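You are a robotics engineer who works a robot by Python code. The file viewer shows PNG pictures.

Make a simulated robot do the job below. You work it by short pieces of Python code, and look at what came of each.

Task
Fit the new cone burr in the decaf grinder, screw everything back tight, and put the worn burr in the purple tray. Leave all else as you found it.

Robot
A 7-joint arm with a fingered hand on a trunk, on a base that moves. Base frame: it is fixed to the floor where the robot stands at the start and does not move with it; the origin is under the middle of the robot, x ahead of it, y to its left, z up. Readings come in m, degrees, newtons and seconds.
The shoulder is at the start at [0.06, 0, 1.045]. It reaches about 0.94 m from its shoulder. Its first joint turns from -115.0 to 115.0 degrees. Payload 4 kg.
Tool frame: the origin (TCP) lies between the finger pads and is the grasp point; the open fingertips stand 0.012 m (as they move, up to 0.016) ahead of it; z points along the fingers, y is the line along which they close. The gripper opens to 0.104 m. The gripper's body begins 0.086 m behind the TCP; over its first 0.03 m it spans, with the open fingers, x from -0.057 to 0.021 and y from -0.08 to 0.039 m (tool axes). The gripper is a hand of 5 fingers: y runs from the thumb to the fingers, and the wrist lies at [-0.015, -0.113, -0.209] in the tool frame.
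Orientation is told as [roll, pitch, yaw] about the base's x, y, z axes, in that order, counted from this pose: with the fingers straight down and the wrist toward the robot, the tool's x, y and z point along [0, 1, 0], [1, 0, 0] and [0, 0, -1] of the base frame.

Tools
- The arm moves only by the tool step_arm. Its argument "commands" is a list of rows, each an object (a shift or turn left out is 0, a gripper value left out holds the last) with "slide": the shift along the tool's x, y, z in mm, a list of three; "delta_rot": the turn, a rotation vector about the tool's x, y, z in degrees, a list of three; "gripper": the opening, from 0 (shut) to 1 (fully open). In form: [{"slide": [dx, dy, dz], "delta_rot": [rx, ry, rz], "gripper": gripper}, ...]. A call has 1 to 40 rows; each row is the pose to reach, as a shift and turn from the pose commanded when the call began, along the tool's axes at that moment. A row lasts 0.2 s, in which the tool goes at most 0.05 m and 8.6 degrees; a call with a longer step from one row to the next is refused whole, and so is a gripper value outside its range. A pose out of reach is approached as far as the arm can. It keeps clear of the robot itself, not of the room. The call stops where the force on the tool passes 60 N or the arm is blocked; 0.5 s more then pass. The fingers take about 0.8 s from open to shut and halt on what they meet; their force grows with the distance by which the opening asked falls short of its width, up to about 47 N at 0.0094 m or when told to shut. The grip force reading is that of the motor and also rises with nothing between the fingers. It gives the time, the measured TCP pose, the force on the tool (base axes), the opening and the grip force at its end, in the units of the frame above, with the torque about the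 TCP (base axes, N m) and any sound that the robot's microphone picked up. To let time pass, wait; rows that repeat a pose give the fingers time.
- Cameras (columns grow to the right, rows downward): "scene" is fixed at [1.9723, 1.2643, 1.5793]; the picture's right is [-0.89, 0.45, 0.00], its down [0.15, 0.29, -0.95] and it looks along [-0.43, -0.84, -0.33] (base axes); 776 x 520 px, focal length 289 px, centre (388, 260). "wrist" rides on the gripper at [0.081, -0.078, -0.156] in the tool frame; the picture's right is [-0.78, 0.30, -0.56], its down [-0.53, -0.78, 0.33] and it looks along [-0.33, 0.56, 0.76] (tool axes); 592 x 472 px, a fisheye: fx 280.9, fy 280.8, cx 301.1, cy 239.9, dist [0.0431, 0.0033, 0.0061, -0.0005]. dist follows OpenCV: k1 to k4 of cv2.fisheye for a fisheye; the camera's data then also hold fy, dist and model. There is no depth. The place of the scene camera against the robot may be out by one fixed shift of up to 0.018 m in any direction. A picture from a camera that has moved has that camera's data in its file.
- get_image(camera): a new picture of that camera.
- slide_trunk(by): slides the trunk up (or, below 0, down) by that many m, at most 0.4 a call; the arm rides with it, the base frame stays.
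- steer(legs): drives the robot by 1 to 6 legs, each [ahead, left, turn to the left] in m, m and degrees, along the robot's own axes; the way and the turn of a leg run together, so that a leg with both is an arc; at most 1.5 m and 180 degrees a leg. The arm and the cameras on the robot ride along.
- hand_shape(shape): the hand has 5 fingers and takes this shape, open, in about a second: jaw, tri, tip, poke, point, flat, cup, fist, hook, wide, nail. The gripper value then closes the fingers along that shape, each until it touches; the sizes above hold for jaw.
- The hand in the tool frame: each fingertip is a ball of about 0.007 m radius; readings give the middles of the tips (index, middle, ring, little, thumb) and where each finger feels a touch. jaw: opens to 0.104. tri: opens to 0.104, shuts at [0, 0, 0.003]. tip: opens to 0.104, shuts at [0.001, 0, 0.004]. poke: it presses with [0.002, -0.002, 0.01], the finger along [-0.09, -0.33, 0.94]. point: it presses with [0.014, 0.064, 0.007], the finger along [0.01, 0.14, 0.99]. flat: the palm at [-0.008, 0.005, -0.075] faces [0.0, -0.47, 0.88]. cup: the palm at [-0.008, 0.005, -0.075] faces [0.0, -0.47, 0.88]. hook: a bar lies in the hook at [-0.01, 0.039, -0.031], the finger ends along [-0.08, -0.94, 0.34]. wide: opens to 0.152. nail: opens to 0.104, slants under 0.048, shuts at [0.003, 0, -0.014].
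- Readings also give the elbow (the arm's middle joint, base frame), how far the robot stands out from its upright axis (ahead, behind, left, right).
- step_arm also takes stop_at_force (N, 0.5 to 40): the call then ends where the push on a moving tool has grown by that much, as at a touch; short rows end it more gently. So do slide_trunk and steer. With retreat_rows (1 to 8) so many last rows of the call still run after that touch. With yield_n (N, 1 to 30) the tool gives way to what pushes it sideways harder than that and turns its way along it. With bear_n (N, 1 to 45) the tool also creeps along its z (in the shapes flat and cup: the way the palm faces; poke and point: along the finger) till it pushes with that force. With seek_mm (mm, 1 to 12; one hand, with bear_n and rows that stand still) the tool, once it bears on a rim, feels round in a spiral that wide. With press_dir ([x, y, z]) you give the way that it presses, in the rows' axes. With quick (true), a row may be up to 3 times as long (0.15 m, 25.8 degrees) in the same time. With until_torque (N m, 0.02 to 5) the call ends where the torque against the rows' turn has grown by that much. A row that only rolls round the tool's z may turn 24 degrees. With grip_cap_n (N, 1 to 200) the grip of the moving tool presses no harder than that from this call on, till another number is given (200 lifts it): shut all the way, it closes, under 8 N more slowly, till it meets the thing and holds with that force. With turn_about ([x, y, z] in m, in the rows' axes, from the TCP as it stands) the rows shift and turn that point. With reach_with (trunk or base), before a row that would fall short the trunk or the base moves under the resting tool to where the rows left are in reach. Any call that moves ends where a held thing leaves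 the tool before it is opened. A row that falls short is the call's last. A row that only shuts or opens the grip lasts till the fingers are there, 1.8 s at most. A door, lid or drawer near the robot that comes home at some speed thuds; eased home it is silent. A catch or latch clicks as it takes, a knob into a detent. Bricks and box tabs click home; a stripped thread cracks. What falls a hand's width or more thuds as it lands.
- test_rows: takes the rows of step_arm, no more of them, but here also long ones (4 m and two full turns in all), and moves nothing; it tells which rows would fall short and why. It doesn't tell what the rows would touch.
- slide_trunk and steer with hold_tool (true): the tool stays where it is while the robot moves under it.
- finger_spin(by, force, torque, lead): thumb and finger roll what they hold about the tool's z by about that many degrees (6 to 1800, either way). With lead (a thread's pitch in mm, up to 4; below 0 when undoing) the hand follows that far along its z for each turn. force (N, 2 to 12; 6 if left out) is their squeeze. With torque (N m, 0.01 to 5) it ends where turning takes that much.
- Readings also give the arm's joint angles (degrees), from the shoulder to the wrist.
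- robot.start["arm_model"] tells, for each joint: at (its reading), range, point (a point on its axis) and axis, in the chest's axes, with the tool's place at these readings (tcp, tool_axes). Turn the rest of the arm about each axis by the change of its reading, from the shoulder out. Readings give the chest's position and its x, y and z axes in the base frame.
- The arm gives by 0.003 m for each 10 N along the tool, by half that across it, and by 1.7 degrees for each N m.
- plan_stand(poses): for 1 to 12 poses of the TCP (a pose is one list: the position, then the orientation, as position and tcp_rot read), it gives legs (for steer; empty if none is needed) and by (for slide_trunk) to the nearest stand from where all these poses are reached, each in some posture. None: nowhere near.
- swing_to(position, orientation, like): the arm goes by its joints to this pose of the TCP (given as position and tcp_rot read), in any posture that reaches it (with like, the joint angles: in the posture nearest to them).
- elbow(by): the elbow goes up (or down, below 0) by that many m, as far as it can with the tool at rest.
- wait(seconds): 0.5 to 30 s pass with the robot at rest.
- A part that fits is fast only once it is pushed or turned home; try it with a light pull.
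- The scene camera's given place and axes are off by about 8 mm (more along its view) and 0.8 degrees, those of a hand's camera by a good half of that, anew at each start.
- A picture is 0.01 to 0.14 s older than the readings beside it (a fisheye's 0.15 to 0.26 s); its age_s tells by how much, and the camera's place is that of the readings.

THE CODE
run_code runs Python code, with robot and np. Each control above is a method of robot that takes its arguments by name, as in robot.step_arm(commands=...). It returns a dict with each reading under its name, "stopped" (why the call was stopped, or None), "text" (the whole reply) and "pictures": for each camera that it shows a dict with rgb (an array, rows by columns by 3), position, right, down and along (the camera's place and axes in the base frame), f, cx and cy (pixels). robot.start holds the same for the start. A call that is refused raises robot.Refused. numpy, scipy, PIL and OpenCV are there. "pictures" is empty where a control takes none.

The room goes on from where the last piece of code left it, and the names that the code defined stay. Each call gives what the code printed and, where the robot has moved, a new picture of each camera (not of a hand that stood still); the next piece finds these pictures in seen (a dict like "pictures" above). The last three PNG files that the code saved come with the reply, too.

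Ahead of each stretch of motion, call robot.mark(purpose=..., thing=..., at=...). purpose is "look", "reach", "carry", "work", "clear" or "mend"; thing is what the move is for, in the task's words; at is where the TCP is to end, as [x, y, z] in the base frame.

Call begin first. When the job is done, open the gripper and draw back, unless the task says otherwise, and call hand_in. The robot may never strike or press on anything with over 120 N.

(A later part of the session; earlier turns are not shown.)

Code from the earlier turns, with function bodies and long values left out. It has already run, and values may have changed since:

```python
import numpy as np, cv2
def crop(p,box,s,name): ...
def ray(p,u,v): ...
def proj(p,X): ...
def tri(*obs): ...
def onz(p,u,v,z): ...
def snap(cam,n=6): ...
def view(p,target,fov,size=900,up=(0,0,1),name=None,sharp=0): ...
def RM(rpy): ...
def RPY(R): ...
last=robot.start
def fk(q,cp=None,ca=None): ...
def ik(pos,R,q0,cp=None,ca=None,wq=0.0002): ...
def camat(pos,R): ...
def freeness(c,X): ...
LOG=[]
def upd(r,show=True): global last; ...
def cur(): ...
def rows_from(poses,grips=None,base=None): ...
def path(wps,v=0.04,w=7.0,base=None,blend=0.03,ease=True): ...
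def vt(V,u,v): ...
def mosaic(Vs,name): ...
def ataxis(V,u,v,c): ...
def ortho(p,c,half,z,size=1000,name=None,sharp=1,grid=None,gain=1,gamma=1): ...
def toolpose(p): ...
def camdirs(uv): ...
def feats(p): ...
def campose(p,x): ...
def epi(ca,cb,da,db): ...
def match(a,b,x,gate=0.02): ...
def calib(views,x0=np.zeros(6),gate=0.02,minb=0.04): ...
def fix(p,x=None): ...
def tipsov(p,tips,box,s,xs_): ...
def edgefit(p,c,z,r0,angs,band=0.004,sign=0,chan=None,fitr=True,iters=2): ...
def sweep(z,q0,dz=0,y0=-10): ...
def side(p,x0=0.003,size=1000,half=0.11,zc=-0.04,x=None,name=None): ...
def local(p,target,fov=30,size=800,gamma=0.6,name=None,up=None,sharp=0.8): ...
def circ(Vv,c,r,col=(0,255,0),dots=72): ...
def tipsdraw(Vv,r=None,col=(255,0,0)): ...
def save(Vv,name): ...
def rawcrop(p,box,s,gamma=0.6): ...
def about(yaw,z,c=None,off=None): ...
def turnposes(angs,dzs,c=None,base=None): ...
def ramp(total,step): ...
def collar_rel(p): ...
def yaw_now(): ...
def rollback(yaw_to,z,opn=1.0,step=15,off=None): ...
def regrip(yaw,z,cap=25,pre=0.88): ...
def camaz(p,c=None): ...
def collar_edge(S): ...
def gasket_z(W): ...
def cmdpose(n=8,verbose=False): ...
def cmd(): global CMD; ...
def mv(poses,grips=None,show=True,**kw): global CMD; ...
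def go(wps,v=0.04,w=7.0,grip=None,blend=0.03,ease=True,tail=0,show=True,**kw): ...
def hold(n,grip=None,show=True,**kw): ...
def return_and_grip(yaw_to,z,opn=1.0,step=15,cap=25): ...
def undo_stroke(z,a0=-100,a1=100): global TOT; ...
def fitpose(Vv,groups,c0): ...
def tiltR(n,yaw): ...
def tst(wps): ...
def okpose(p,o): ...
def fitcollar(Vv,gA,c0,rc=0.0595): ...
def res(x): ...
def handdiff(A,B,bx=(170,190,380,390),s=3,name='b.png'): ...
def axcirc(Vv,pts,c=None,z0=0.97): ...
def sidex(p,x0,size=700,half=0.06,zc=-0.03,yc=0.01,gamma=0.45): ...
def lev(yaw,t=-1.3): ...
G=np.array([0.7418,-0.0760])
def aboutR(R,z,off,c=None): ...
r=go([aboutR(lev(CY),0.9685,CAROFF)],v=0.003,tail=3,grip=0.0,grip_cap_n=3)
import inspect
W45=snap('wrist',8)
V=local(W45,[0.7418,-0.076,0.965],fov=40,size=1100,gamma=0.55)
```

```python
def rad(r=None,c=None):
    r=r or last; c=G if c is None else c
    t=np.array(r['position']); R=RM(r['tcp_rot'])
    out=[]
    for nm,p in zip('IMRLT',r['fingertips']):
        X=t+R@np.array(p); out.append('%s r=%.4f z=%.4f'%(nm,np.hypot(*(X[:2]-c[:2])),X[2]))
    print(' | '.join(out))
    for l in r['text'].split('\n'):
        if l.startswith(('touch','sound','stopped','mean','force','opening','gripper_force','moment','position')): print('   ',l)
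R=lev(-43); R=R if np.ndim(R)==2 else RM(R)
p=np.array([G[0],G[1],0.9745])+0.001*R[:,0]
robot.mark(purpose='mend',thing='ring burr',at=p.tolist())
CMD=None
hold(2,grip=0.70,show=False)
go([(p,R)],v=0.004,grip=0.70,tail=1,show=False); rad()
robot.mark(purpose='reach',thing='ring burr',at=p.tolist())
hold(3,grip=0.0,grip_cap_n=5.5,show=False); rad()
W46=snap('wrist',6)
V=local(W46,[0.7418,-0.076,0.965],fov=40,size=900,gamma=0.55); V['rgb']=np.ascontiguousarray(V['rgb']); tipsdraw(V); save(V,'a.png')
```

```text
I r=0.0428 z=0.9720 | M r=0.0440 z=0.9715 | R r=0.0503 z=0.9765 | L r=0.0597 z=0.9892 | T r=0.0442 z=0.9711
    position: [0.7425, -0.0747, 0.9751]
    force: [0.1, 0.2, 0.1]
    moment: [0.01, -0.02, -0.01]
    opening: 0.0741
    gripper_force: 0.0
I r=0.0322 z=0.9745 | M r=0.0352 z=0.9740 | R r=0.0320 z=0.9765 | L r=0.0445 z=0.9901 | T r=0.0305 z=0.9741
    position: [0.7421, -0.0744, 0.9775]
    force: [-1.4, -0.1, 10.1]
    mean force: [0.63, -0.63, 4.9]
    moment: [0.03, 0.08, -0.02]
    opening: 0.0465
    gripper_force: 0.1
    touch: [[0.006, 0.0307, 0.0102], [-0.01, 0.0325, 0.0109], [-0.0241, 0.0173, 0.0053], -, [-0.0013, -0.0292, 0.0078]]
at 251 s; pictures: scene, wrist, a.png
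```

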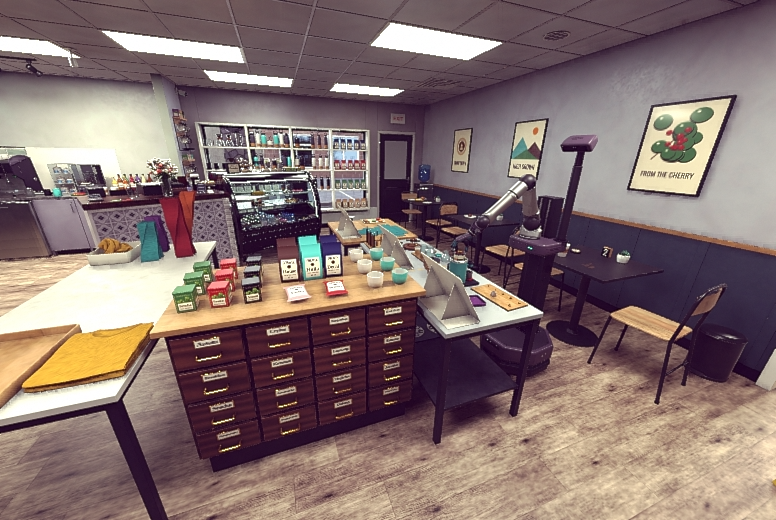

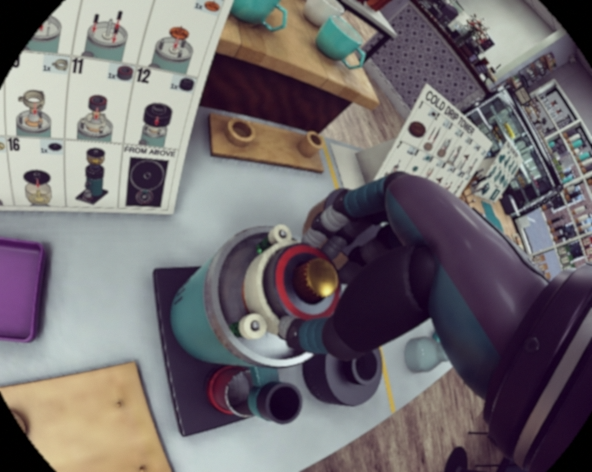

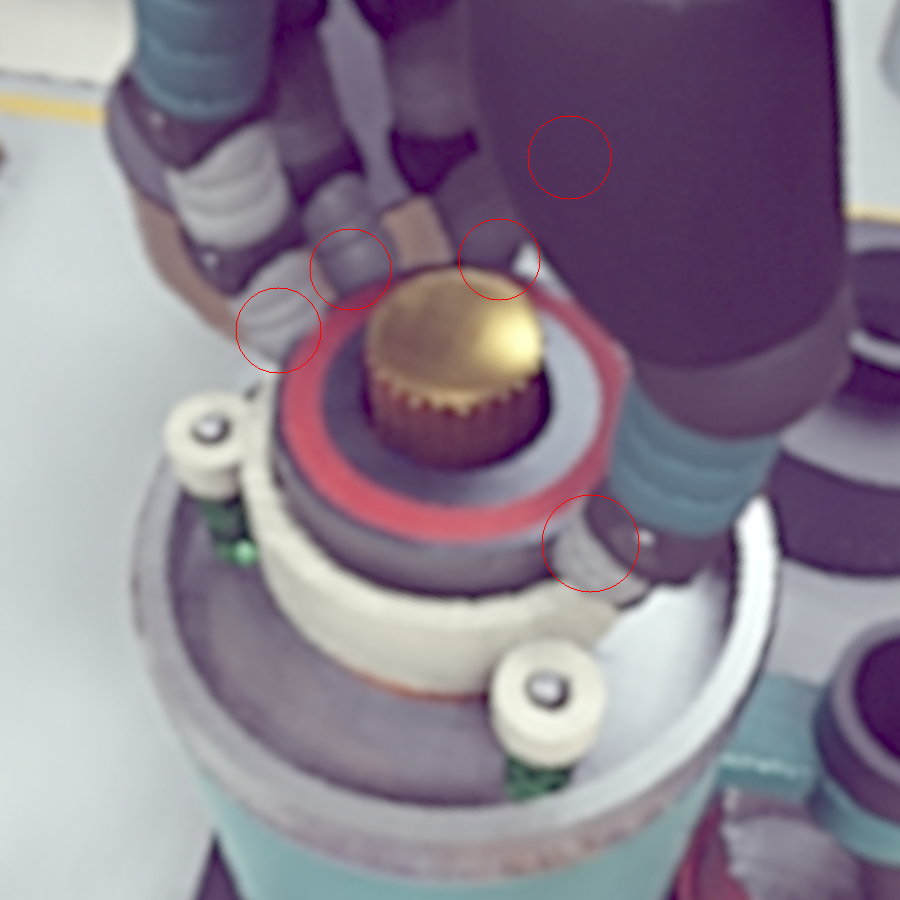

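```python
for i in range(3):
    hold(3,show=False); rad(); print(last['fingertips'])
```

```text
I r=0.0331 z=0.9735 | M r=0.0372 z=0.9732 | R r=0.0365 z=0.9773 | L r=0.0512 z=0.9895 | T r=0.0302 z=0.9734
    position: [0.7426, -0.0741, 0.9767]
    force: [1.3, 0.5, 3.7]
    mean force: [0.32, 0.44, 7.65]
    moment: [-0.02, 0.16, 0.0]
    opening: 0.0504
    gripper_force: 5.5
    touch: [[0.0059, 0.0309, 0.0083], [-0.009, 0.0342, 0.0116], -, -, [-0.0028, -0.0304, 0.0095]]
[[0.0064, 0.0327, 0.0038], [-0.012, 0.0364, 0.0042], [-0.0284, 0.0259, -0.0001], [-0.0438, 0.0304, -0.0122], [-0.0002, -0.0295, 0.0027]]
I r=0.0322 z=0.9755 | M r=0.0349 z=0.9747 | R r=0.0370 z=0.9800 | L r=0.0500 z=0.9916 | T r=0.0311 z=0.9752
    position: [0.742, -0.0732, 0.9787]
    force: [-1.2, 2.4, 11.8]
    mean force: [-0.15, 1.52, 9.63]
    moment: [0.12, 0.05, 0.01]
    opening: 0.0492
    gripper_force: 5.6
    touch: [-, [-0.0078, 0.0344, 0.0111], -, -, [-0.0036, -0.029, 0.0103]]
[[0.0064, 0.0327, 0.0038], [-0.0109, 0.0355, 0.0047], [-0.028, 0.0283, -0.0008], [-0.0431, 0.0307, -0.0124], [0.0002, -0.0293, 0.0029]]
I r=0.0321 z=0.9759 | M r=0.0345 z=0.9772 | R r=0.0368 z=0.9804 | L r=0.0498 z=0.9920 | T r=0.0312 z=0.9756
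    position: [0.742, -0.073, 0.9791]
    force: [0.3, 2.5, 10.3]
    mean force: [-0.25, 2.09, 10.63]
    moment: [0.08, 0.05, 0.01]
    opening: 0.0491
    gripper_force: 5.4
[[0.0064, 0.0327, 0.0038], [-0.0112, 0.0352, 0.0026], [-0.028, 0.0283, -0.0008], [-0.0431, 0.0307, -0.0124], [0.0002, -0.0293, 0.0029]]
at 255 s; pictures: scene, wrist
```

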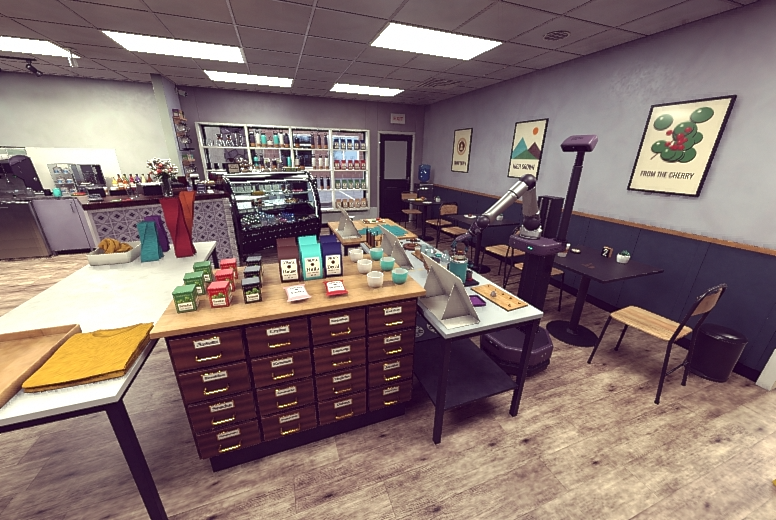

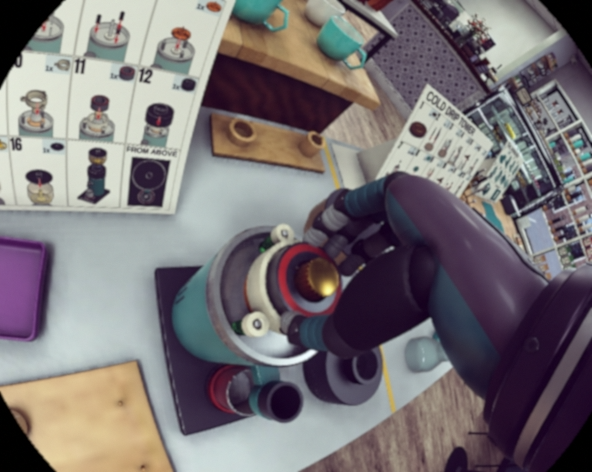

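```python
print(cmd()[0])
R=lev(-43); R=R if np.ndim(R)==2 else RM(R)
p0=cmd()[0].copy()
robot.mark(purpose='carry',thing='ring burr',at=[p0[0],p0[1],0.985])
for z in (0.979,0.9825):
    go([([p0[0],p0[1],z],R)],v=0.004,tail=2,show=False); rad(); print(last['fingertips'])
W47=snap('wrist',6)
V=local(W47,[0.7418,-0.076,0.965],fov=40,size=900,gamma=0.55); V['rgb']=np.ascontiguousarray(V['rgb']); tipsdraw(V); circ(V,[G[0],G[1],0.978],0.028,(0,255,0)); save(V,'a.png')
```

```text
[ 0.7425 -0.0753  0.9745]
I r=0.0322 z=0.9766 | M r=0.0359 z=0.9773 | R r=0.0382 z=0.9818 | L r=0.0506 z=0.9929 | T r=0.0285 z=0.9767
    position: [0.7423, -0.0744, 0.9804]
    force: [0.5, 0.6, 3.5]
    mean force: [0.24, 2.24, 6.27]
    moment: [0.02, 0.15, 0.03]
    opening: 0.0473
    gripper_force: 5.7
    touch: [[0.0052, 0.0281, 0.004], -, -, -, [0.0002, -0.0248, 0.0036]]
[[0.0062, 0.0319, 0.0044], [-0.0129, 0.0347, 0.0038], [-0.028, 0.0283, -0.0008], [-0.0428, 0.0302, -0.0118], [0.0, -0.0278, 0.0032]]
I r=0.0311 z=0.9751 | M r=0.0321 z=0.9762 | R r=0.0388 z=0.9800 | L r=0.0513 z=0.9924 | T r=0.0279 z=0.9763
    position: [0.7411, -0.0754, 0.9797]
    force: [0.6, 2.9, -0.8]
    mean force: [0.39, 2.45, -0.38]
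    moment: [0.02, -0.01, 0.05]
    opening: 0.0444
    gripper_force: 5.4
    touch: [[0.0053, 0.0303, 0.0044], [-0.0101, 0.0291, 0.0033], -, -, [-0.0003, -0.0255, 0.0031]]
[[0.0059, 0.0314, 0.0051], [-0.011, 0.031, 0.0041], [-0.0287, 0.027, 0.0003], [-0.0428, 0.0295, -0.012], [0.0001, -0.027, 0.0029]]
at 257 s; pictures: scene, wrist, a.png
```

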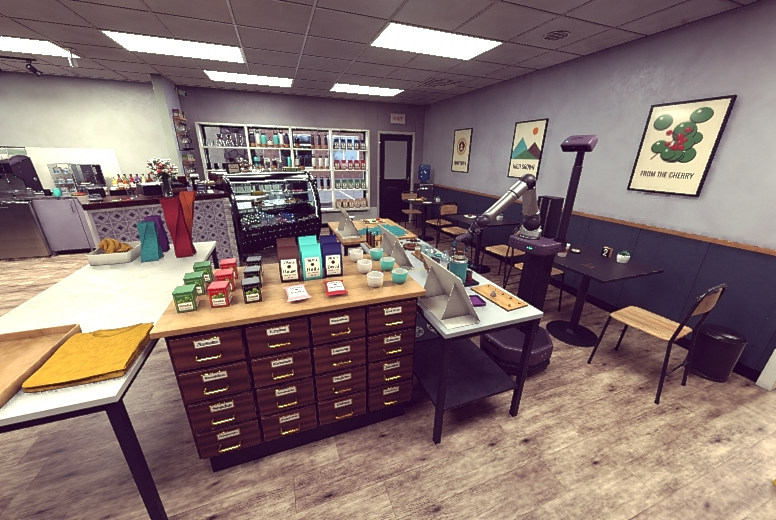

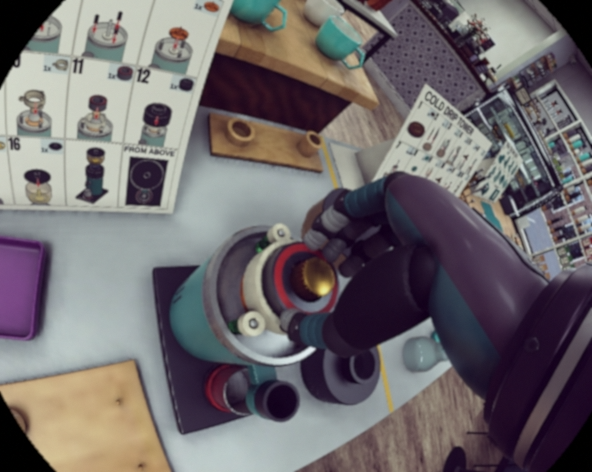

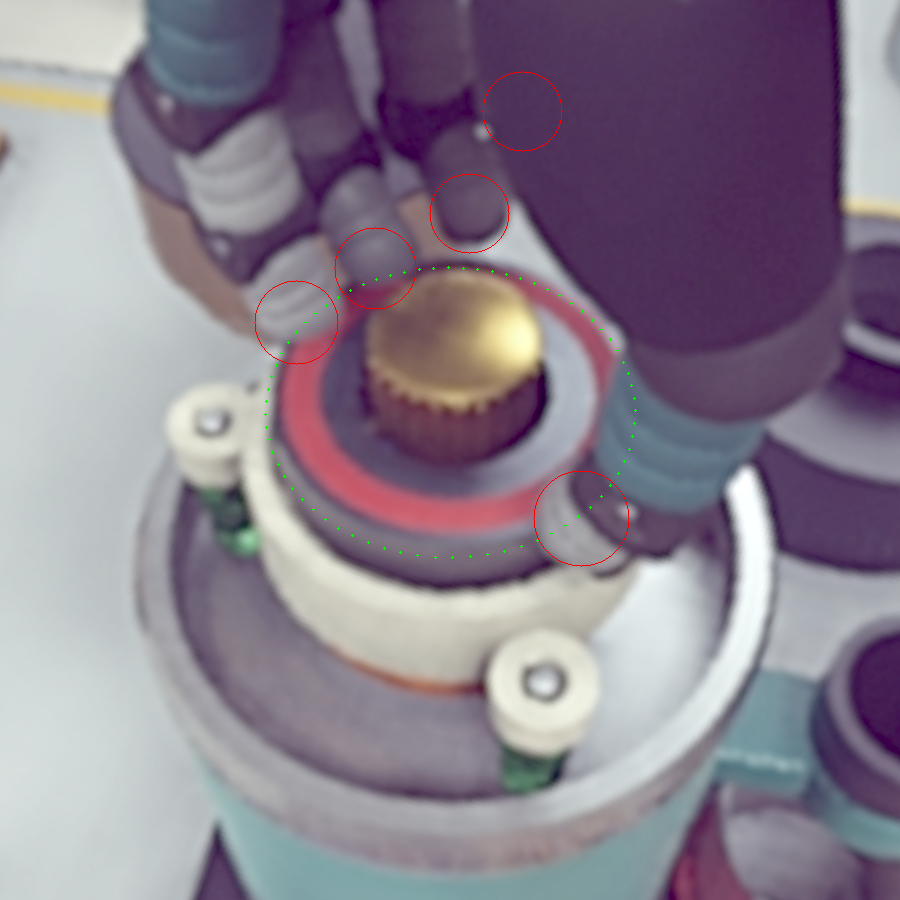

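```python
print(cmd()[0])
for i in range(2):
    hold(3,show=False); rad(); print(last['fingertips'],last['tcp_rot'],last['chest position'])
W48=snap('wrist',6)
V=local(W48,[0.7418,-0.076,0.965],fov=40,size=900,gamma=0.55); V['rgb']=np.ascontiguousarray(V['rgb']); tipsdraw(V); circ(V,[G[0],G[1],0.978],0.028,(0,255,0)); circ(V,[G[0],G[1],0.969],0.0335,(0,255,255));circ(V,[G[0],G[1],0.993],0.0126,(255,0,255),36); save(V,'a.png')
```

```text
[ 0.7425 -0.0753  0.9825]
I r=0.0311 z=0.9751 | M r=0.0321 z=0.9762 | R r=0.0388 z=0.9800 | L r=0.0513 z=0.9924 | T r=0.0279 z=0.9763
    position: [0.7411, -0.0754, 0.9797]
    force: [0.7, 2.1, -2.0]
    mean force: [0.41, 2.35, -1.51]
    moment: [0.02, 0.0, -0.02]
    opening: 0.0439
    gripper_force: 5.6
    touch: [[0.0055, 0.0296, 0.0039], [-0.0103, 0.0294, 0.004], -, -, [0.0003, -0.0252, 0.003]]
[[0.0059, 0.0314, 0.0051], [-0.011, 0.031, 0.0041], [-0.0287, 0.027, 0.0003], [-0.0428, 0.0295, -0.012], [0.0001, -0.027, 0.0029]] [-0.2, -1.0, -42.8] [0.1335, 0.0008, 1.1453]
I r=0.0310 z=0.9751 | M r=0.0321 z=0.9762 | R r=0.0388 z=0.9800 | L r=0.0514 z=0.9924 | T r=0.0279 z=0.9763
    position: [0.741, -0.0754, 0.9797]
    force: [1.3, 3.2, -0.9]
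    mean force: [0.7, 2.4, -1.47]
    moment: [-0.01, 0.01, 0.01]
    opening: 0.0439
    gripper_force: 5.8
    touch: [[0.0052, 0.0298, 0.0036], [-0.01, 0.0295, 0.0037], -, -, [-0.0001, -0.025, 0.0037]]
[[0.0059, 0.0314, 0.0051], [-0.011, 0.031, 0.0041], [-0.0287, 0.027, 0.0003], [-0.0428, 0.0295, -0.012], [0.0001, -0.027, 0.0029]] [-0.2, -1.0, -42.8] [0.1335, 0.0008, 1.1453]
at 259 s; pictures: scene, wrist, a.png
```

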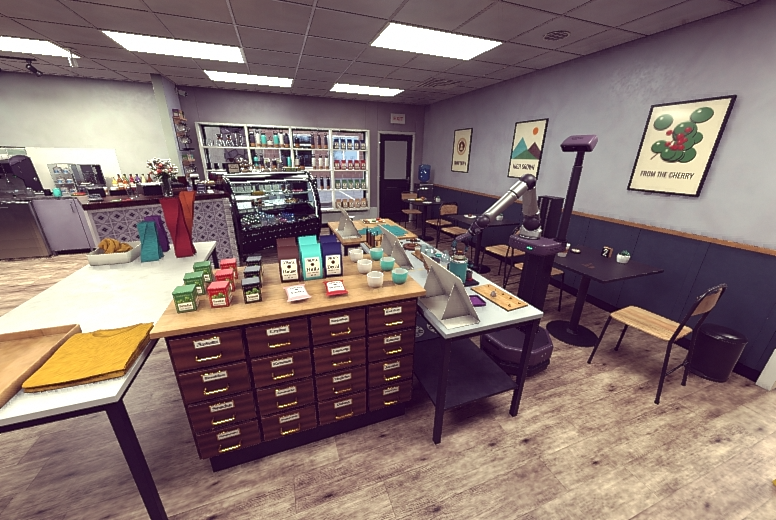

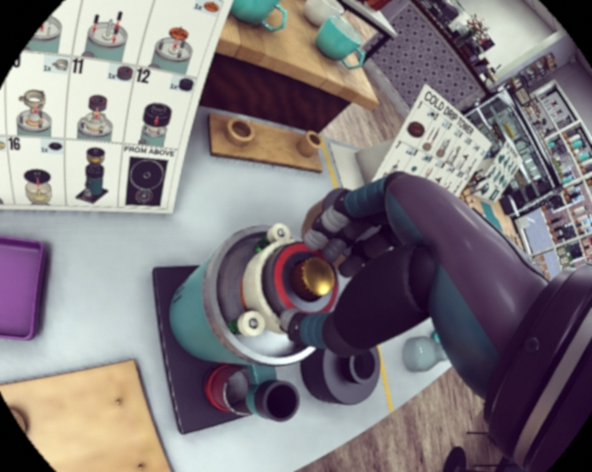

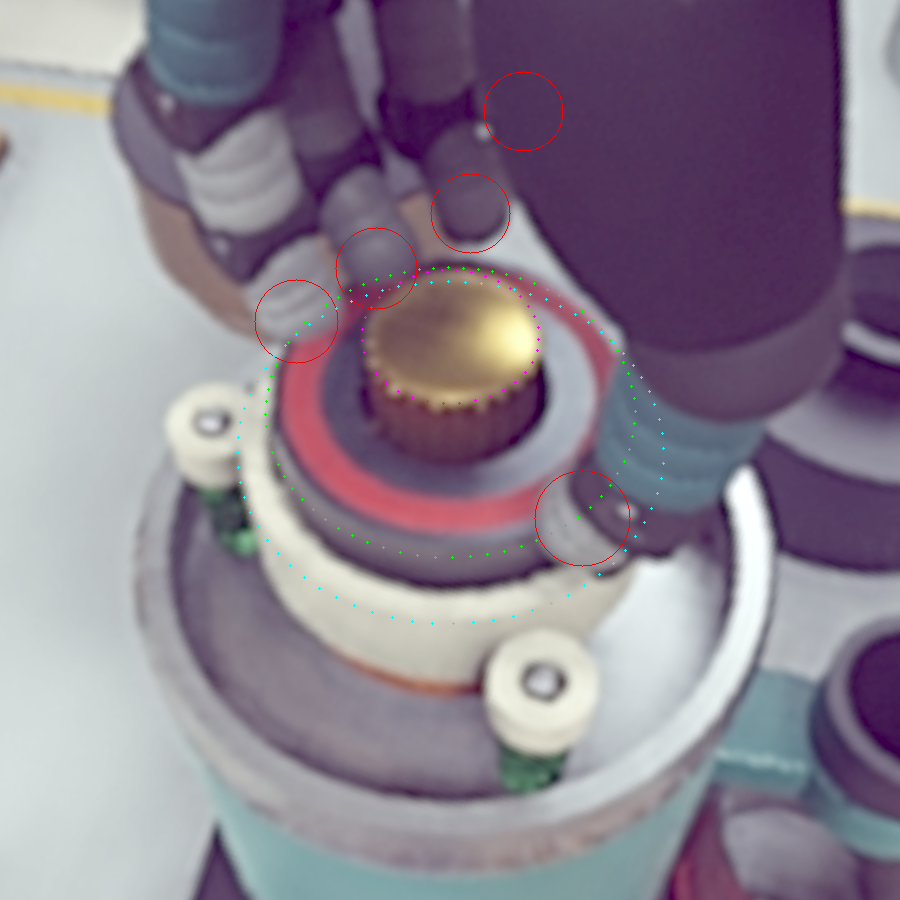

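```python
p0=cmd()[0].copy()
robot.mark(purpose='carry',thing='ring burr',at=[p0[0],p0[1]+0.0025,0.995])
poses=[(p0+[0.0002,0.0015,0.0005],R),(p0+[0.0003,0.0025,0.002],R),(p0+[0.0003,0.0025,0.005],R),(p0+[0.0003,0.0025,0.009],R),(p0+[0.0003,0.0025,0.013],R),(p0+[0.0003,0.0025,0.013],R),(p0+[0.0003,0.0025,0.013],R)]
mv(poses,show=False); rad(); print(last['fingertips'],last['stopped'])
W49=snap('wrist',6)
V=local(W49,[0.7418,-0.076,0.975],fov=40,size=900,gamma=0.55); V['rgb']=np.ascontiguousarray(V['rgb']); tipsdraw(V); circ(V,[G[0],G[1],0.969],0.0335,(0,255,255));circ(V,[G[0],G[1],0.993],0.0126,(255,0,255),36); save(V,'a.png')
```

```text
I r=0.0194 z=0.9917 | M r=0.0233 z=0.9910 | R r=0.0316 z=0.9958 | L r=0.0444 z=1.0075 | T r=0.0194 z=0.9912
    position: [0.7423, -0.074, 0.995]
    force: [0.4, 0.6, 0.3]
    mean force: [-0.45, 0.23, 0.73]
    moment: [0.03, -0.01, -0.01]
    opening: 0.0259
    gripper_force: 0.1
    stopped in row 7: the held thing left the tool; the commanded pose is now the measured one
[[0.0058, 0.0188, 0.0036], [-0.0113, 0.0222, 0.0044], [-0.0285, 0.018, -0.0005], [-0.0426, 0.0188, -0.0122], [0.0009, -0.0183, 0.0035]] stopped in row 7: the held thing left the tool; the commanded pose is now the measured one
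at 261 s; pictures: scene, wrist, a.png
```

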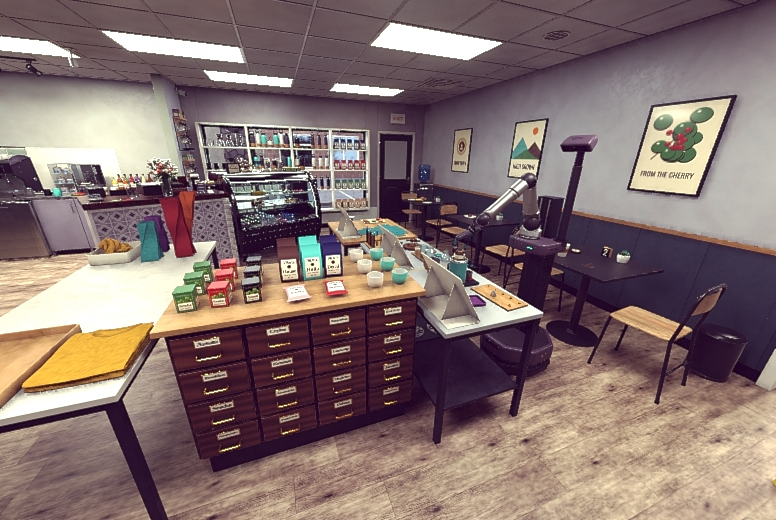

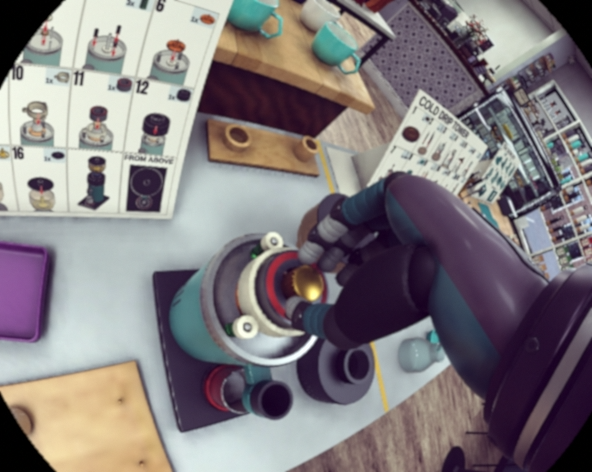

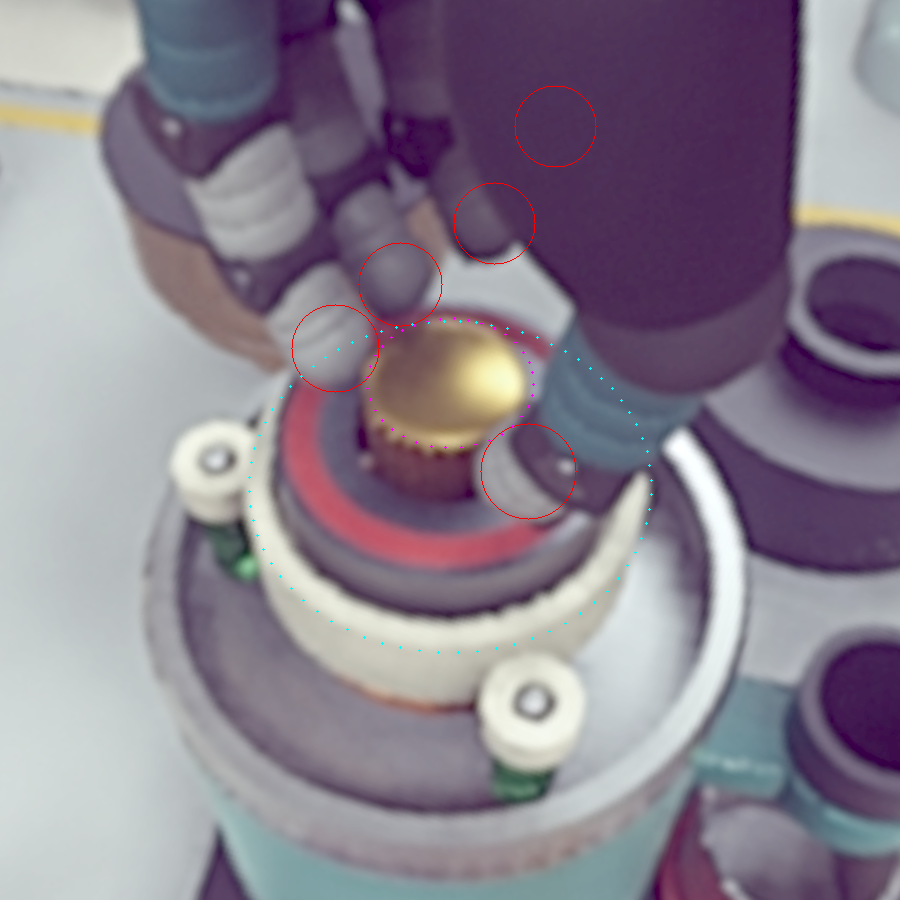

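```python
CMD=None
R0=lev(-43,0); R0=R0 if np.ndim(R0)==2 else RM(R0)
p=np.array([G[0],G[1],0.9908])-0.001*R0[:,0]
robot.mark(purpose='reach',thing='cap nut of the cone burr',at=p.tolist())
upd(robot.hand_shape(shape='tip'),False); CMD=None
rad(); print(last['fingertips'])
go([(p,R0)],v=0.003,grip=0.36,tail=3,show=False); rad(); print(last['fingertips'])
for cap in (3,7):
    hold(3,grip=0.0,grip_cap_n=cap,show=False); rad(); print(last['fingertips'])
W50=snap('wrist',6)
V=local(W50,[0.7418,-0.076,0.975],fov=40,size=900,gamma=0.55); V['rgb']=np.ascontiguousarray(V['rgb']); tipsdraw(V); circ(V,[G[0],G[1],0.969],0.0335,(0,255,255));circ(V,[G[0],G[1],0.993],0.0126,(255,0,255),36); save(V,'a.png')
```

```text
I r=0.0506 z=0.9949 | M r=0.0127 z=1.0398 | R r=0.0285 z=1.0480 | L r=0.0400 z=1.0548 | T r=0.0618 z=0.9944
    position: [0.7413, -0.0721, 0.9972]
    force: [0.1, 0.6, 0.6]
    moment: [-0.02, -0.04, -0.03]
    opening: 0.0985
    gripper_force: 0.0
[[0.0001, 0.0545, 0.003], [-0.0084, -0.0043, -0.0428], [-0.025, -0.0073, -0.0513], [-0.0364, -0.0095, -0.0583], [-0.0001, -0.0579, 0.0021]]
I r=0.0272 z=0.9870 | M r=0.0098 z=1.0385 | R r=0.0267 z=1.0461 | L r=0.0377 z=1.0532 | T r=0.0256 z=0.9893
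    position: [0.7412, -0.077, 0.9913]
    force: [-0.2, 1.0, 0.2]
    mean force: [-0.13, 0.08, 0.09]
    moment: [0.0, 0.01, 0.0]
    opening: 0.0383
    gripper_force: 0.1
[[0.001, 0.0262, 0.0043], [-0.0088, -0.003, -0.0472], [-0.0251, -0.0074, -0.0549], [-0.0362, -0.0083, -0.062], [-0.0002, -0.0265, 0.002]]
I r=0.0184 z=0.9861 | M r=0.0102 z=1.0424 | R r=0.0254 z=1.0515 | L r=0.0384 z=1.0568 | T r=0.0165 z=0.9868
    position: [0.7416, -0.0768, 0.9901]
    force: [2.6, -0.3, 0.9]
    mean force: [1.08, -0.67, 0.23]
    moment: [-0.03, 0.01, -0.02]
    opening: 0.0195
    gripper_force: 3.7
    touch: [[0.0002, 0.013, 0.0041], -, -, -, [0.0012, -0.0116, 0.0021]]
[[0.0015, 0.0176, 0.004], [-0.0094, -0.003, -0.0523], [-0.0242, -0.0064, -0.0615], [-0.0374, -0.0066, -0.0669], [0.0006, -0.0173, 0.0033]]
I r=0.0176 z=0.9868 | M r=0.0104 z=1.0477 | R r=0.0258 z=1.0548 | L r=0.0373 z=1.0602 | T r=0.0165 z=0.9872
    position: [0.7416, -0.0766, 0.9899]
    force: [3.4, -0.5, -0.5]
    mean force: [2.78, -0.68, 0.71]
    moment: [-0.06, -0.05, 0.0]
    opening: 0.0199
    gripper_force: 6.5
    touch: [[0.0003, 0.0129, 0.0041], -, -, -, [-0.0003, -0.0111, 0.002]]
[[0.0003, 0.017, 0.0031], [-0.0094, -0.0035, -0.0578], [-0.0248, -0.0055, -0.065], [-0.0365, -0.0049, -0.0705], [0.0, -0.0171, 0.0027]]
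at 267 s; pictures: scene, wrist, a.png
```

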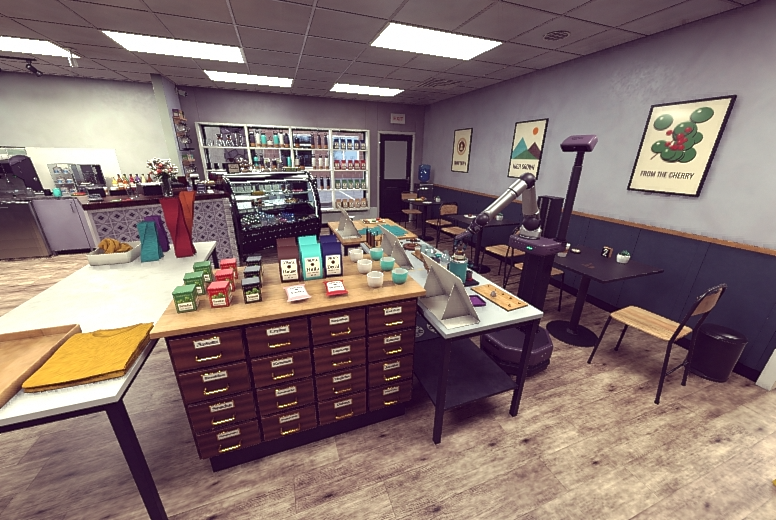

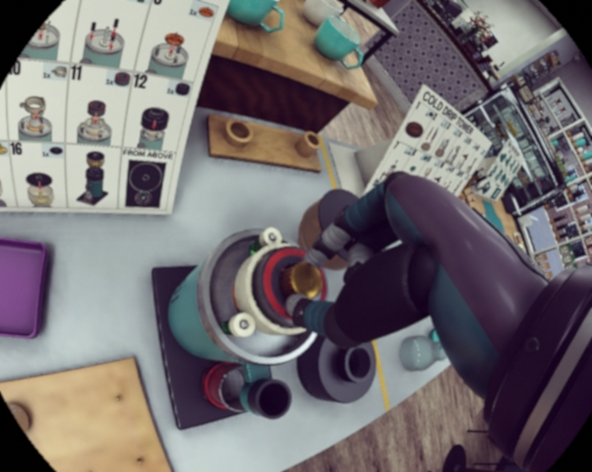

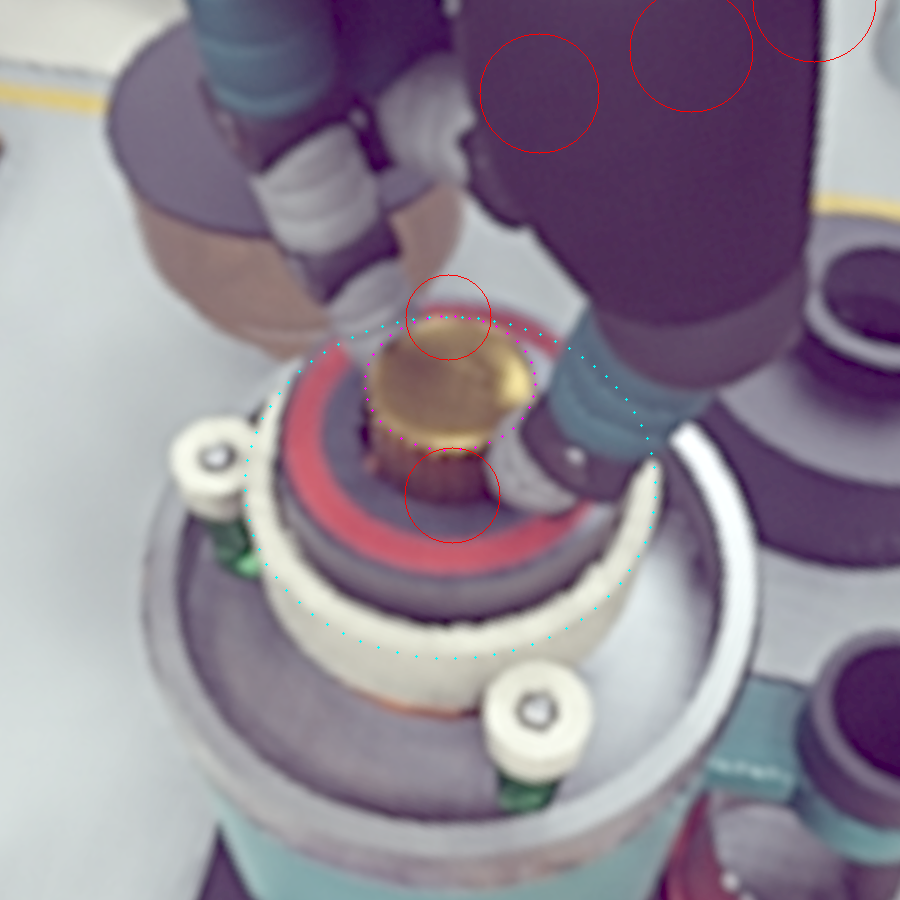

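```python
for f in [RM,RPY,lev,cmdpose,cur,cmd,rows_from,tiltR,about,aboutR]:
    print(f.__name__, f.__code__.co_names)
print(last['tcp_rot'])
RN=R0.copy()
R0=np.array([[0,1,0],[1,0,0],[0,0,-1]],float).T
print(np.round(RM(last['tcp_rot']),3)); print(np.round(RN,3)); print(np.round(cmd()[1],3),cmd()[0])
rad()
names=set()
for k,v in list(globals().items()):
    if callable(v) and hasattr(v,'__code__') and v.__code__.co_filename.startswith('code'):
        names|=set(v.__code__.co_names)
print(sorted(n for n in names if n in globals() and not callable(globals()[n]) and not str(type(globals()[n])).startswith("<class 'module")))
```

```text
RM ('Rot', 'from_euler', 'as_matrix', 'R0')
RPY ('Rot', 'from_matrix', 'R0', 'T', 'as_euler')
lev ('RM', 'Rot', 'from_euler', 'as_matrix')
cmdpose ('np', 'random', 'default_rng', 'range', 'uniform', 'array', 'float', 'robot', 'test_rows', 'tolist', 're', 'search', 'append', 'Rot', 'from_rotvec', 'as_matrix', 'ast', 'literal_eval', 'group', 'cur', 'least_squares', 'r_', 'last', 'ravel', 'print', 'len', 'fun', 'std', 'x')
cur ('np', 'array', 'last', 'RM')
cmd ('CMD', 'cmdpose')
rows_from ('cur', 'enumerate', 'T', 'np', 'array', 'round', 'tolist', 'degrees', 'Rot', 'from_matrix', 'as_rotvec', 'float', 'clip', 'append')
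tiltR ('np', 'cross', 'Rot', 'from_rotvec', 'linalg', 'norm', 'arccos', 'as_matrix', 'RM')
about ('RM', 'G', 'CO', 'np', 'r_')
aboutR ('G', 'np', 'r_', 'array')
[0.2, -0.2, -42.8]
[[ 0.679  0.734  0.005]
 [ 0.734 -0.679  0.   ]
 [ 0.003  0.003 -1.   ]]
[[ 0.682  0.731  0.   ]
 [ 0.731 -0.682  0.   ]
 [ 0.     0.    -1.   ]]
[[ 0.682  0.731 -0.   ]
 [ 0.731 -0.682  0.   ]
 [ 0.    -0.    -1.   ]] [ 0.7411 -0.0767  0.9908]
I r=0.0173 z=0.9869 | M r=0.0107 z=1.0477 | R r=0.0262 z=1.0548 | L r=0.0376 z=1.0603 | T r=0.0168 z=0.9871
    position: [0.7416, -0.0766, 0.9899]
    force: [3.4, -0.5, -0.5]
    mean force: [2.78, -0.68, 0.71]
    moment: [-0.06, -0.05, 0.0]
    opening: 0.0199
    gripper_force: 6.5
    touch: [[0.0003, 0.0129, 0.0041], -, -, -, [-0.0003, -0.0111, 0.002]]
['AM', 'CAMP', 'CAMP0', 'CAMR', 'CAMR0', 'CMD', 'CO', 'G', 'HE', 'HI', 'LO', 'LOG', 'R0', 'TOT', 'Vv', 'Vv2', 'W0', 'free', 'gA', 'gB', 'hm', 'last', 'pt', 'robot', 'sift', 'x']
at 267 s; pictures: none, as the robot has not moved
```

```python
print(type(LOG),len(LOG),type(LOG[0]))
import re
for i,e in enumerate(LOG):
    t=e if isinstance(e,str) else (e.get('text') if isinstance(e,dict) else str(e))
    if t and 'touch:' in t:
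        g=lambda k:(re.search(r'^'+k+r': (.*)$',t,re.M) or [0,''])[1]
        if float(g('gripper_force') or 0)>0.5 or True:
            print(i,g('clock'),g('shape'),g('position'),'op',g('opening'),'gf',g('gripper_force'),'F',g('mean force') or g('force'))
            try:
                tp=eval(g('fingertips')); tc=eval(g('touch').replace('-,','None,').replace(', -]',', None]'))
                print('      ',' '.join('%s c=(%.1f,%.1f,%.1f) d=(%.1f,%.1f,%.1f)'%(n,*(np.array(a)*1e3),*((np.array(b)-a)*1e3)) for n,a,b in zip('IMRLT',tp,tc) if b is not None))
            except Exception as ex: print('  ',ex)
```

```text
.6) R c=(-29.2,62.8,-0.3) d=(1.3,-4.3,-2.7) T c=(-0.5,-65.5,-0.9) d=(-1.2,5.8,-3.8)
38 117.8 wide [0.7411, -0.0783, 0.9811] op 0.1149 gf 24.9 F [8.0, 0.1, -1.2]
       I c=(5.1,66.0,-2.8) d=(0.0,-4.5,-0.6) M c=(-11.9,65.3,-0.2) d=(0.2,-3.6,-0.2) R c=(-29.5,60.4,0.4) d=(1.8,-2.8,-2.0) T c=(-0.5,-65.5,-0.9) d=(-0.9,5.7,-2.4)
39 125.3 wide [0.7452, -0.0755, 0.9783] op 0.117 gf 24.4 F [-1.49, 1.61, 2.71]
       I c=(6.2,67.7,-2.1) d=(0.1,-5.1,-4.1) M c=(-11.4,67.4,0.7) d=(1.8,-4.9,-0.4) R c=(-28.6,62.1,-1.0) d=(3.0,-5.5,-1.4) T c=(-0.3,-64.9,-1.4) d=(1.4,4.7,-3.5)
40 131.2 wide [0.7417, -0.0777, 0.981] op 0.1151 gf 25.2 F [3.7, 0.8, 3.3]
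       I c=(5.7,66.0,-0.6) d=(-1.2,-5.2,-2.8) M c=(-11.8,65.8,-0.2) d=(1.9,-3.9,0.5) R c=(-27.9,60.8,-0.4) d=(0.8,-4.6,-1.5) T c=(-0.8,-65.7,-1.0) d=(0.2,6.0,-3.8)
41 133.2 wide [0.7409, -0.075, 0.9919] op 0.0849 gf 25.2 F [-0.2, 1.6, -0.1]
       I c=(6.8,51.8,4.2) d=(0.2,-1.9,-0.8) M c=(-11.6,50.2,4.2) d=(0.6,-1.6,0.1) T c=(-1.5,-41.8,4.2) d=(0.9,0.7,-8.9)
46 146.4 tri [0.7413, -0.089, 0.9992] op 0.0435 gf 17.6 F [0.32, -0.19, 0.78]
       I c=(10.6,28.2,3.7) d=(-1.8,-0.4,1.4) M c=(-9.7,30.2,4.2) d=(2.8,-2.9,3.8) T c=(0.1,-30.9,2.9) d=(-0.4,3.3,-0.1)
47 148.5 tri [0.7411, -0.0752, 1.013] op 0.0395 gf 18.1 F [2.1, -0.3, -2.5]
       I c=(10.2,27.4,4.3) d=(-0.8,-1.4,-0.3) M c=(-9.5,28.9,4.1) d=(2.5,-0.5,5.9) T c=(-1.3,-29.9,3.0) d=(-0.1,1.9,0.1)
48 152.3 tri [0.7423, -0.0752, 1.0954] op 0.0368 gf 18.3 F [0.0, 0.4, -2.4]
       I c=(9.9,25.0,4.3) d=(-0.1,-0.6,-1.6) M c=(-10.1,27.7,4.4) d=(4.4,-1.0,6.5) T c=(-1.1,-28.0,3.4) d=(-3.6,-1.1,3.5)
51 164.4 tri [0.7302, -0.0759, 0.9937] op 0.076 gf 0.2 F [-0.3, -0.4, 1.4]
       M c=(-8.6,46.5,5.0) d=(2.1,-0.4,7.1) T c=(0.5,-47.2,3.0) d=(2.8,-4.3,8.1)
52 165.6 tri [0.7319, -0.0748, 0.9956] op 0.0585 gf 0.0 F [-0.04, -0.1, 2.39]
       I c=(9.4,33.1,3.9) d=(-2.2,-6.4,-0.2) M c=(-8.6,31.8,4.8) d=(0.9,-1.7,6.1) T c=(0.6,-40.9,2.6) d=(2.4,-5.1,9.4)
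53 167.0 tri [0.7312, -0.0731, 0.9959] op 0.0478 gf 14.8 F [-0.05, -0.7, -1.51]
       I c=(8.8,31.7,3.9) d=(-0.8,-4.1,-0.5) M c=(-8.5,29.6,3.9) d=(1.7,-1.2,0.9) T c=(0.3,-31.9,2.0) d=(-0.6,2.4,1.3)
54 168.5 tri [0.7394, -0.0753, 1.005] op 0.0426 gf 15.1 F [5.4, -1.6, -2.9]
       I c=(10.6,30.7,3.8) d=(-1.9,-0.8,0.0) M c=(-8.7,31.7,5.1) d=(0.9,-2.2,1.5) T c=(0.6,-27.9,3.0) d=(-0.5,1.8,-0.3)
56 174.7 tri [0.7429, -0.078, 1.0039] op 0.0511 gf 10.9 F [0.3, -0.55, -0.13]
       I c=(9.0,32.8,4.9) d=(-1.3,-4.6,-1.8) M c=(-8.8,32.2,4.5) d=(1.0,-4.1,0.2) T c=(0.2,-34.3,2.7) d=(-0.6,6.7,0.7)
57 178.5 tri [0.7423, -0.078, 1.005] op 0.0499 gf 11.1 F [1.0, 1.1, -2.8]
       I c=(10.5,33.3,3.5) d=(-2.5,-4.1,0.8) M c=(-8.8,32.2,4.5) d=(1.6,-3.1,-0.7) T c=(0.3,-33.4,2.9) d=(-1.5,5.5,-0.2)
58 179.7 tri [0.7423, -0.0768, 1.0072] op 0.0468 gf 10.2 F [0.8, 1.1, 1.7]
       I c=(10.7,29.8,3.3) d=(-1.7,-2.3,0.2) M c=(-8.7,31.4,3.9) d=(2.6,-2.3,3.9) T c=(-0.2,-30.2,1.4) d=(-1.1,2.0,0.9)
59 185.2 tri [0.7414, -0.076, 1.002] op 0.0488 gf 18.5 F [0.6, -1.07, 0.2]
       I c=(9.4,33.2,4.5) d=(-0.1,-4.9,0.2) M c=(-9.0,32.5,3.3) d=(1.1,-4.3,0.2) T c=(0.0,-33.1,1.9) d=(0.5,5.1,0.6)
60 186.3 tri [0.7415, -0.0762, 1.0018] op 0.0488 gf 18.0 F [1.1, -1.8, 3.0]
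       I c=(9.4,33.2,4.5) d=(-0.7,-6.0,-1.0) M c=(-9.0,32.5,3.3) d=(0.5,-4.5,0.3) T c=(0.0,-33.1,1.9) d=(0.9,5.1,0.7)
61 187.3 tri [0.7425, -0.0755, 1.0034] op 0.0487 gf 17.1 F [0.1, 0.0, 0.6]
       I c=(9.4,33.2,4.5) d=(0.1,-5.2,-0.6) M c=(-9.0,32.5,3.3) d=(1.3,-4.5,0.5) T c=(0.0,-33.1,1.9) d=(0.3,5.5,1.2)
62 189.2 tri [0.7427, -0.0755, 1.0034] op 0.0487 gf 17.8 F [1.7, -1.4, 0.1]
       I c=(9.4,33.2,4.5) d=(-0.2,-5.7,-1.1) M c=(-9.0,32.5,3.3) d=(1.2,-4.4,0.3) T c=(0.0,-33.1,1.9) d=(1.6,5.3,1.2)
63 190.2 tri [0.742, -0.0762, 1.0058] op 0.0486 gf 18.1 F [0.54, 0.3, -2.27]
       I c=(9.7,31.8,4.0) d=(-0.5,-3.4,0.3) M c=(-9.0,32.5,3.3) d=(1.0,-4.8,0.4) T c=(0.0,-33.1,1.9) d=(0.6,5.3,1.3)
64 193.9 tri [0.7418, -0.0755, 1.0856] op 0.0449 gf 18.1 F [0.6, 0.2, -2.4]
       I c=(8.4,31.3,3.8) d=(-0.7,-3.8,0.7) M c=(-8.5,29.6,3.5) d=(0.3,-2.0,0.7) T c=(-0.1,-30.9,2.6) d=(-0.2,2.0,-0.1)
65 197.1 tri [0.6122, -0.2455, 0.8418] op 0.0449 gf 18.2 F [0.0, -0.5, -1.7]
       I c=(8.4,31.3,3.8) d=(0.2,-3.1,0.5) M c=(-8.5,29.6,3.5) d=(1.1,-2.6,0.5) T c=(-0.2,-32.4,3.1) d=(-0.2,4.2,0.0)
66 198.7 tri [0.6096, -0.2463, 0.8291] op 0.045 gf 18.2 F [0.4, 0.1, -2.1]
       I c=(8.4,31.3,3.8) d=(-1.1,-3.3,0.4) M c=(-8.5,29.6,3.5) d=(-0.1,-3.0,0.3) T c=(-0.2,-32.4,3.1) d=(0.8,4.3,-0.2)
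71 210.8 tri [0.7407, -0.0796, 0.9629] op 0.053 gf 9.5 F [-0.03, -0.27, 0.62]
       I c=(9.1,34.7,3.1) d=(-0.6,-2.1,0.5) M c=(-8.7,32.4,4.2) d=(2.5,-2.3,4.8) T c=(-0.5,-35.0,3.6) d=(0.1,1.9,-1.1)
72 211.4 tri [0.7392, -0.0799, 0.9637] op 0.053 gf 8.0 F [-0.7, -1.2, 2.2]
       I c=(9.1,34.7,3.1) d=(-1.2,-2.8,1.4) M c=(-8.9,31.4,5.0) d=(1.3,-1.4,3.1) T c=(0.7,-35.3,3.1) d=(0.4,2.5,0.4)
74 214.6 tri [0.7401, -0.0794, 0.9638] op 0.0563 gf 4.5 F [-0.22, -1.68, 3.05]
       I c=(9.5,35.9,4.5) d=(-0.7,-2.5,-1.1) T c=(1.0,-35.0,2.4) d=(0.4,1.6,0.9)
75 216.8 tri [0.7406, -0.0803, 0.9675] op 0.0546 gf 4.9 F [-0.38, -1.08, 3.19]
       I c=(9.0,35.1,4.4) d=(1.3,-1.6,-0.9) M c=(-8.9,34.0,4.0) d=(1.3,-4.5,-0.6) T c=(1.0,-35.0,2.4) d=(-0.1,2.2,-0.1)
77 221.7 tri [0.7426, -0.0795, 0.98] op 0.044 gf 7.1 F [-0.17, -1.48, 2.19]
       I c=(8.9,30.3,4.5) d=(3.3,1.3,6.7) T c=(-2.1,-30.9,2.9) d=(0.6,1.9,2.2)
78 223.6 tri [0.7412, -0.0761, 0.9857] op 0.0408 gf 7.1 F [0.97, -2.15, -1.11]
       I c=(9.2,27.4,3.8) d=(-1.2,-2.3,-0.1) M c=(-9.7,27.6,2.9) d=(3.5,-2.2,5.6) T c=(-1.4,-25.7,2.0) d=(1.5,-2.5,8.4)
80 227.4 tri [0.7405, -0.078, 0.9807] op 0.0509 gf 3.5 F [0.64, -0.48, 0.09]
       I c=(9.3,31.8,3.6) d=(-1.4,-4.0,0.0) M c=(-8.3,32.4,3.8) d=(0.0,-6.1,0.2) T c=(-0.4,-33.2,3.4) d=(1.2,5.1,0.2)
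81 229.2 tri [0.7426, -0.0766, 0.9877] op 0.0413 gf 3.5 F [-0.15, 0.25, 2.52]
       I c=(8.8,27.4,4.1) d=(0.3,-1.6,5.4) M c=(-9.4,28.6,4.4) d=(2.4,-1.8,6.1) T c=(1.0,-29.3,3.4) d=(-0.6,1.4,6.5)
88 243.2 jaw [0.7403, -0.0769, 0.961] op 0.058 gf 3.2 F [0.24, -1.01, 5.55]
       T c=(-0.1,-35.8,2.8) d=(1.0,4.3,0.2)
90 244.2 jaw [0.7402, -0.0769, 0.961] op 0.058 gf 3.0 F [0.29, -1.34, 5.7]
       T c=(-0.1,-35.8,2.8) d=(1.4,4.0,0.2)
92 246.2 jaw [0.7403, -0.079, 0.9705] op 0.0585 gf 3.1 F [0.59, -0.94, 3.19]
       T c=(0.9,-35.7,2.9) d=(0.2,3.7,0.2)
96 251.3 jaw [0.7421, -0.0744, 0.9775] op 0.0465 gf 0.1 F [0.63, -0.63, 4.9]
       I c=(7.1,31.9,3.7) d=(-1.1,-1.2,6.5) M c=(-10.5,34.8,4.2) d=(0.5,-2.3,6.7) R c=(-28.5,17.8,1.4) d=(4.4,-0.5,3.9) T c=(0.2,-29.7,2.8) d=(-1.5,0.5,5.0)
97 252.5 jaw [0.7426, -0.0741, 0.9767] op 0.0504 gf 5.5 F [0.32, 0.44, 7.65]
       I c=(6.4,32.7,3.8) d=(-0.5,-1.8,4.5) M c=(-12.0,36.4,4.2) d=(3.0,-2.2,7.4) T c=(-0.2,-29.5,2.7) d=(-2.6,-0.9,6.8)
98 253.4 jaw [0.742, -0.0732, 0.9787] op 0.0492 gf 5.6 F [-0.15, 1.52, 9.63]
       M c=(-10.9,35.5,4.7) d=(3.1,-1.1,6.4) T c=(0.2,-29.3,2.9) d=(-3.8,0.3,7.4)
100 256.1 jaw [0.7423, -0.0744, 0.9804] op 0.0473 gf 5.7 F [0.24, 2.24, 6.27]
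       I c=(6.2,31.9,4.4) d=(-1.0,-3.8,-0.4) T c=(0.0,-27.8,3.2) d=(0.2,3.0,0.4)
101 257.4 jaw [0.7411, -0.0754, 0.9797] op 0.0444 gf 5.4 F [0.39, 2.45, -0.38]
       I c=(5.9,31.4,5.1) d=(-0.6,-1.1,-0.7) M c=(-11.0,31.0,4.1) d=(0.9,-1.9,-0.8) T c=(0.1,-27.0,2.9) d=(-0.4,1.5,0.2)
102 258.1 jaw [0.7411, -0.0754, 0.9797] op 0.0439 gf 5.6 F [0.41, 2.35, -1.51]
       I c=(5.9,31.4,5.1) d=(-0.4,-1.8,-1.2) M c=(-11.0,31.0,4.1) d=(0.7,-1.6,-0.1) T c=(0.1,-27.0,2.9) d=(0.2,1.8,0.1)
103 258.8 jaw [0.741, -0.0754, 0.9797] op 0.0439 gf 5.8 F [0.7, 2.4, -1.47]
       I c=(5.9,31.4,5.1) d=(-0.7,-1.6,-1.5) M c=(-11.0,31.0,4.1) d=(1.0,-1.5,-0.4) T c=(0.1,-27.0,2.9) d=(-0.2,2.0,0.8)
107 265.6 tip [0.7416, -0.0768, 0.9901] op 0.0195 gf 3.7 F [1.08, -0.67, 0.23]
       I c=(1.5,17.6,4.0) d=(-1.3,-4.6,0.1) T c=(0.6,-17.3,3.3) d=(0.6,5.7,-1.2)
108 266.5 tip [0.7416, -0.0766, 0.9899] op 0.0199 gf 6.5 F [2.78, -0.68, 0.71]
       I c=(0.3,17.0,3.1) d=(0.0,-4.1,1.0) T c=(0.0,-17.1,2.7) d=(-0.3,6.0,-0.7)
at 267 s; pictures: none, as the robot has not moved
```

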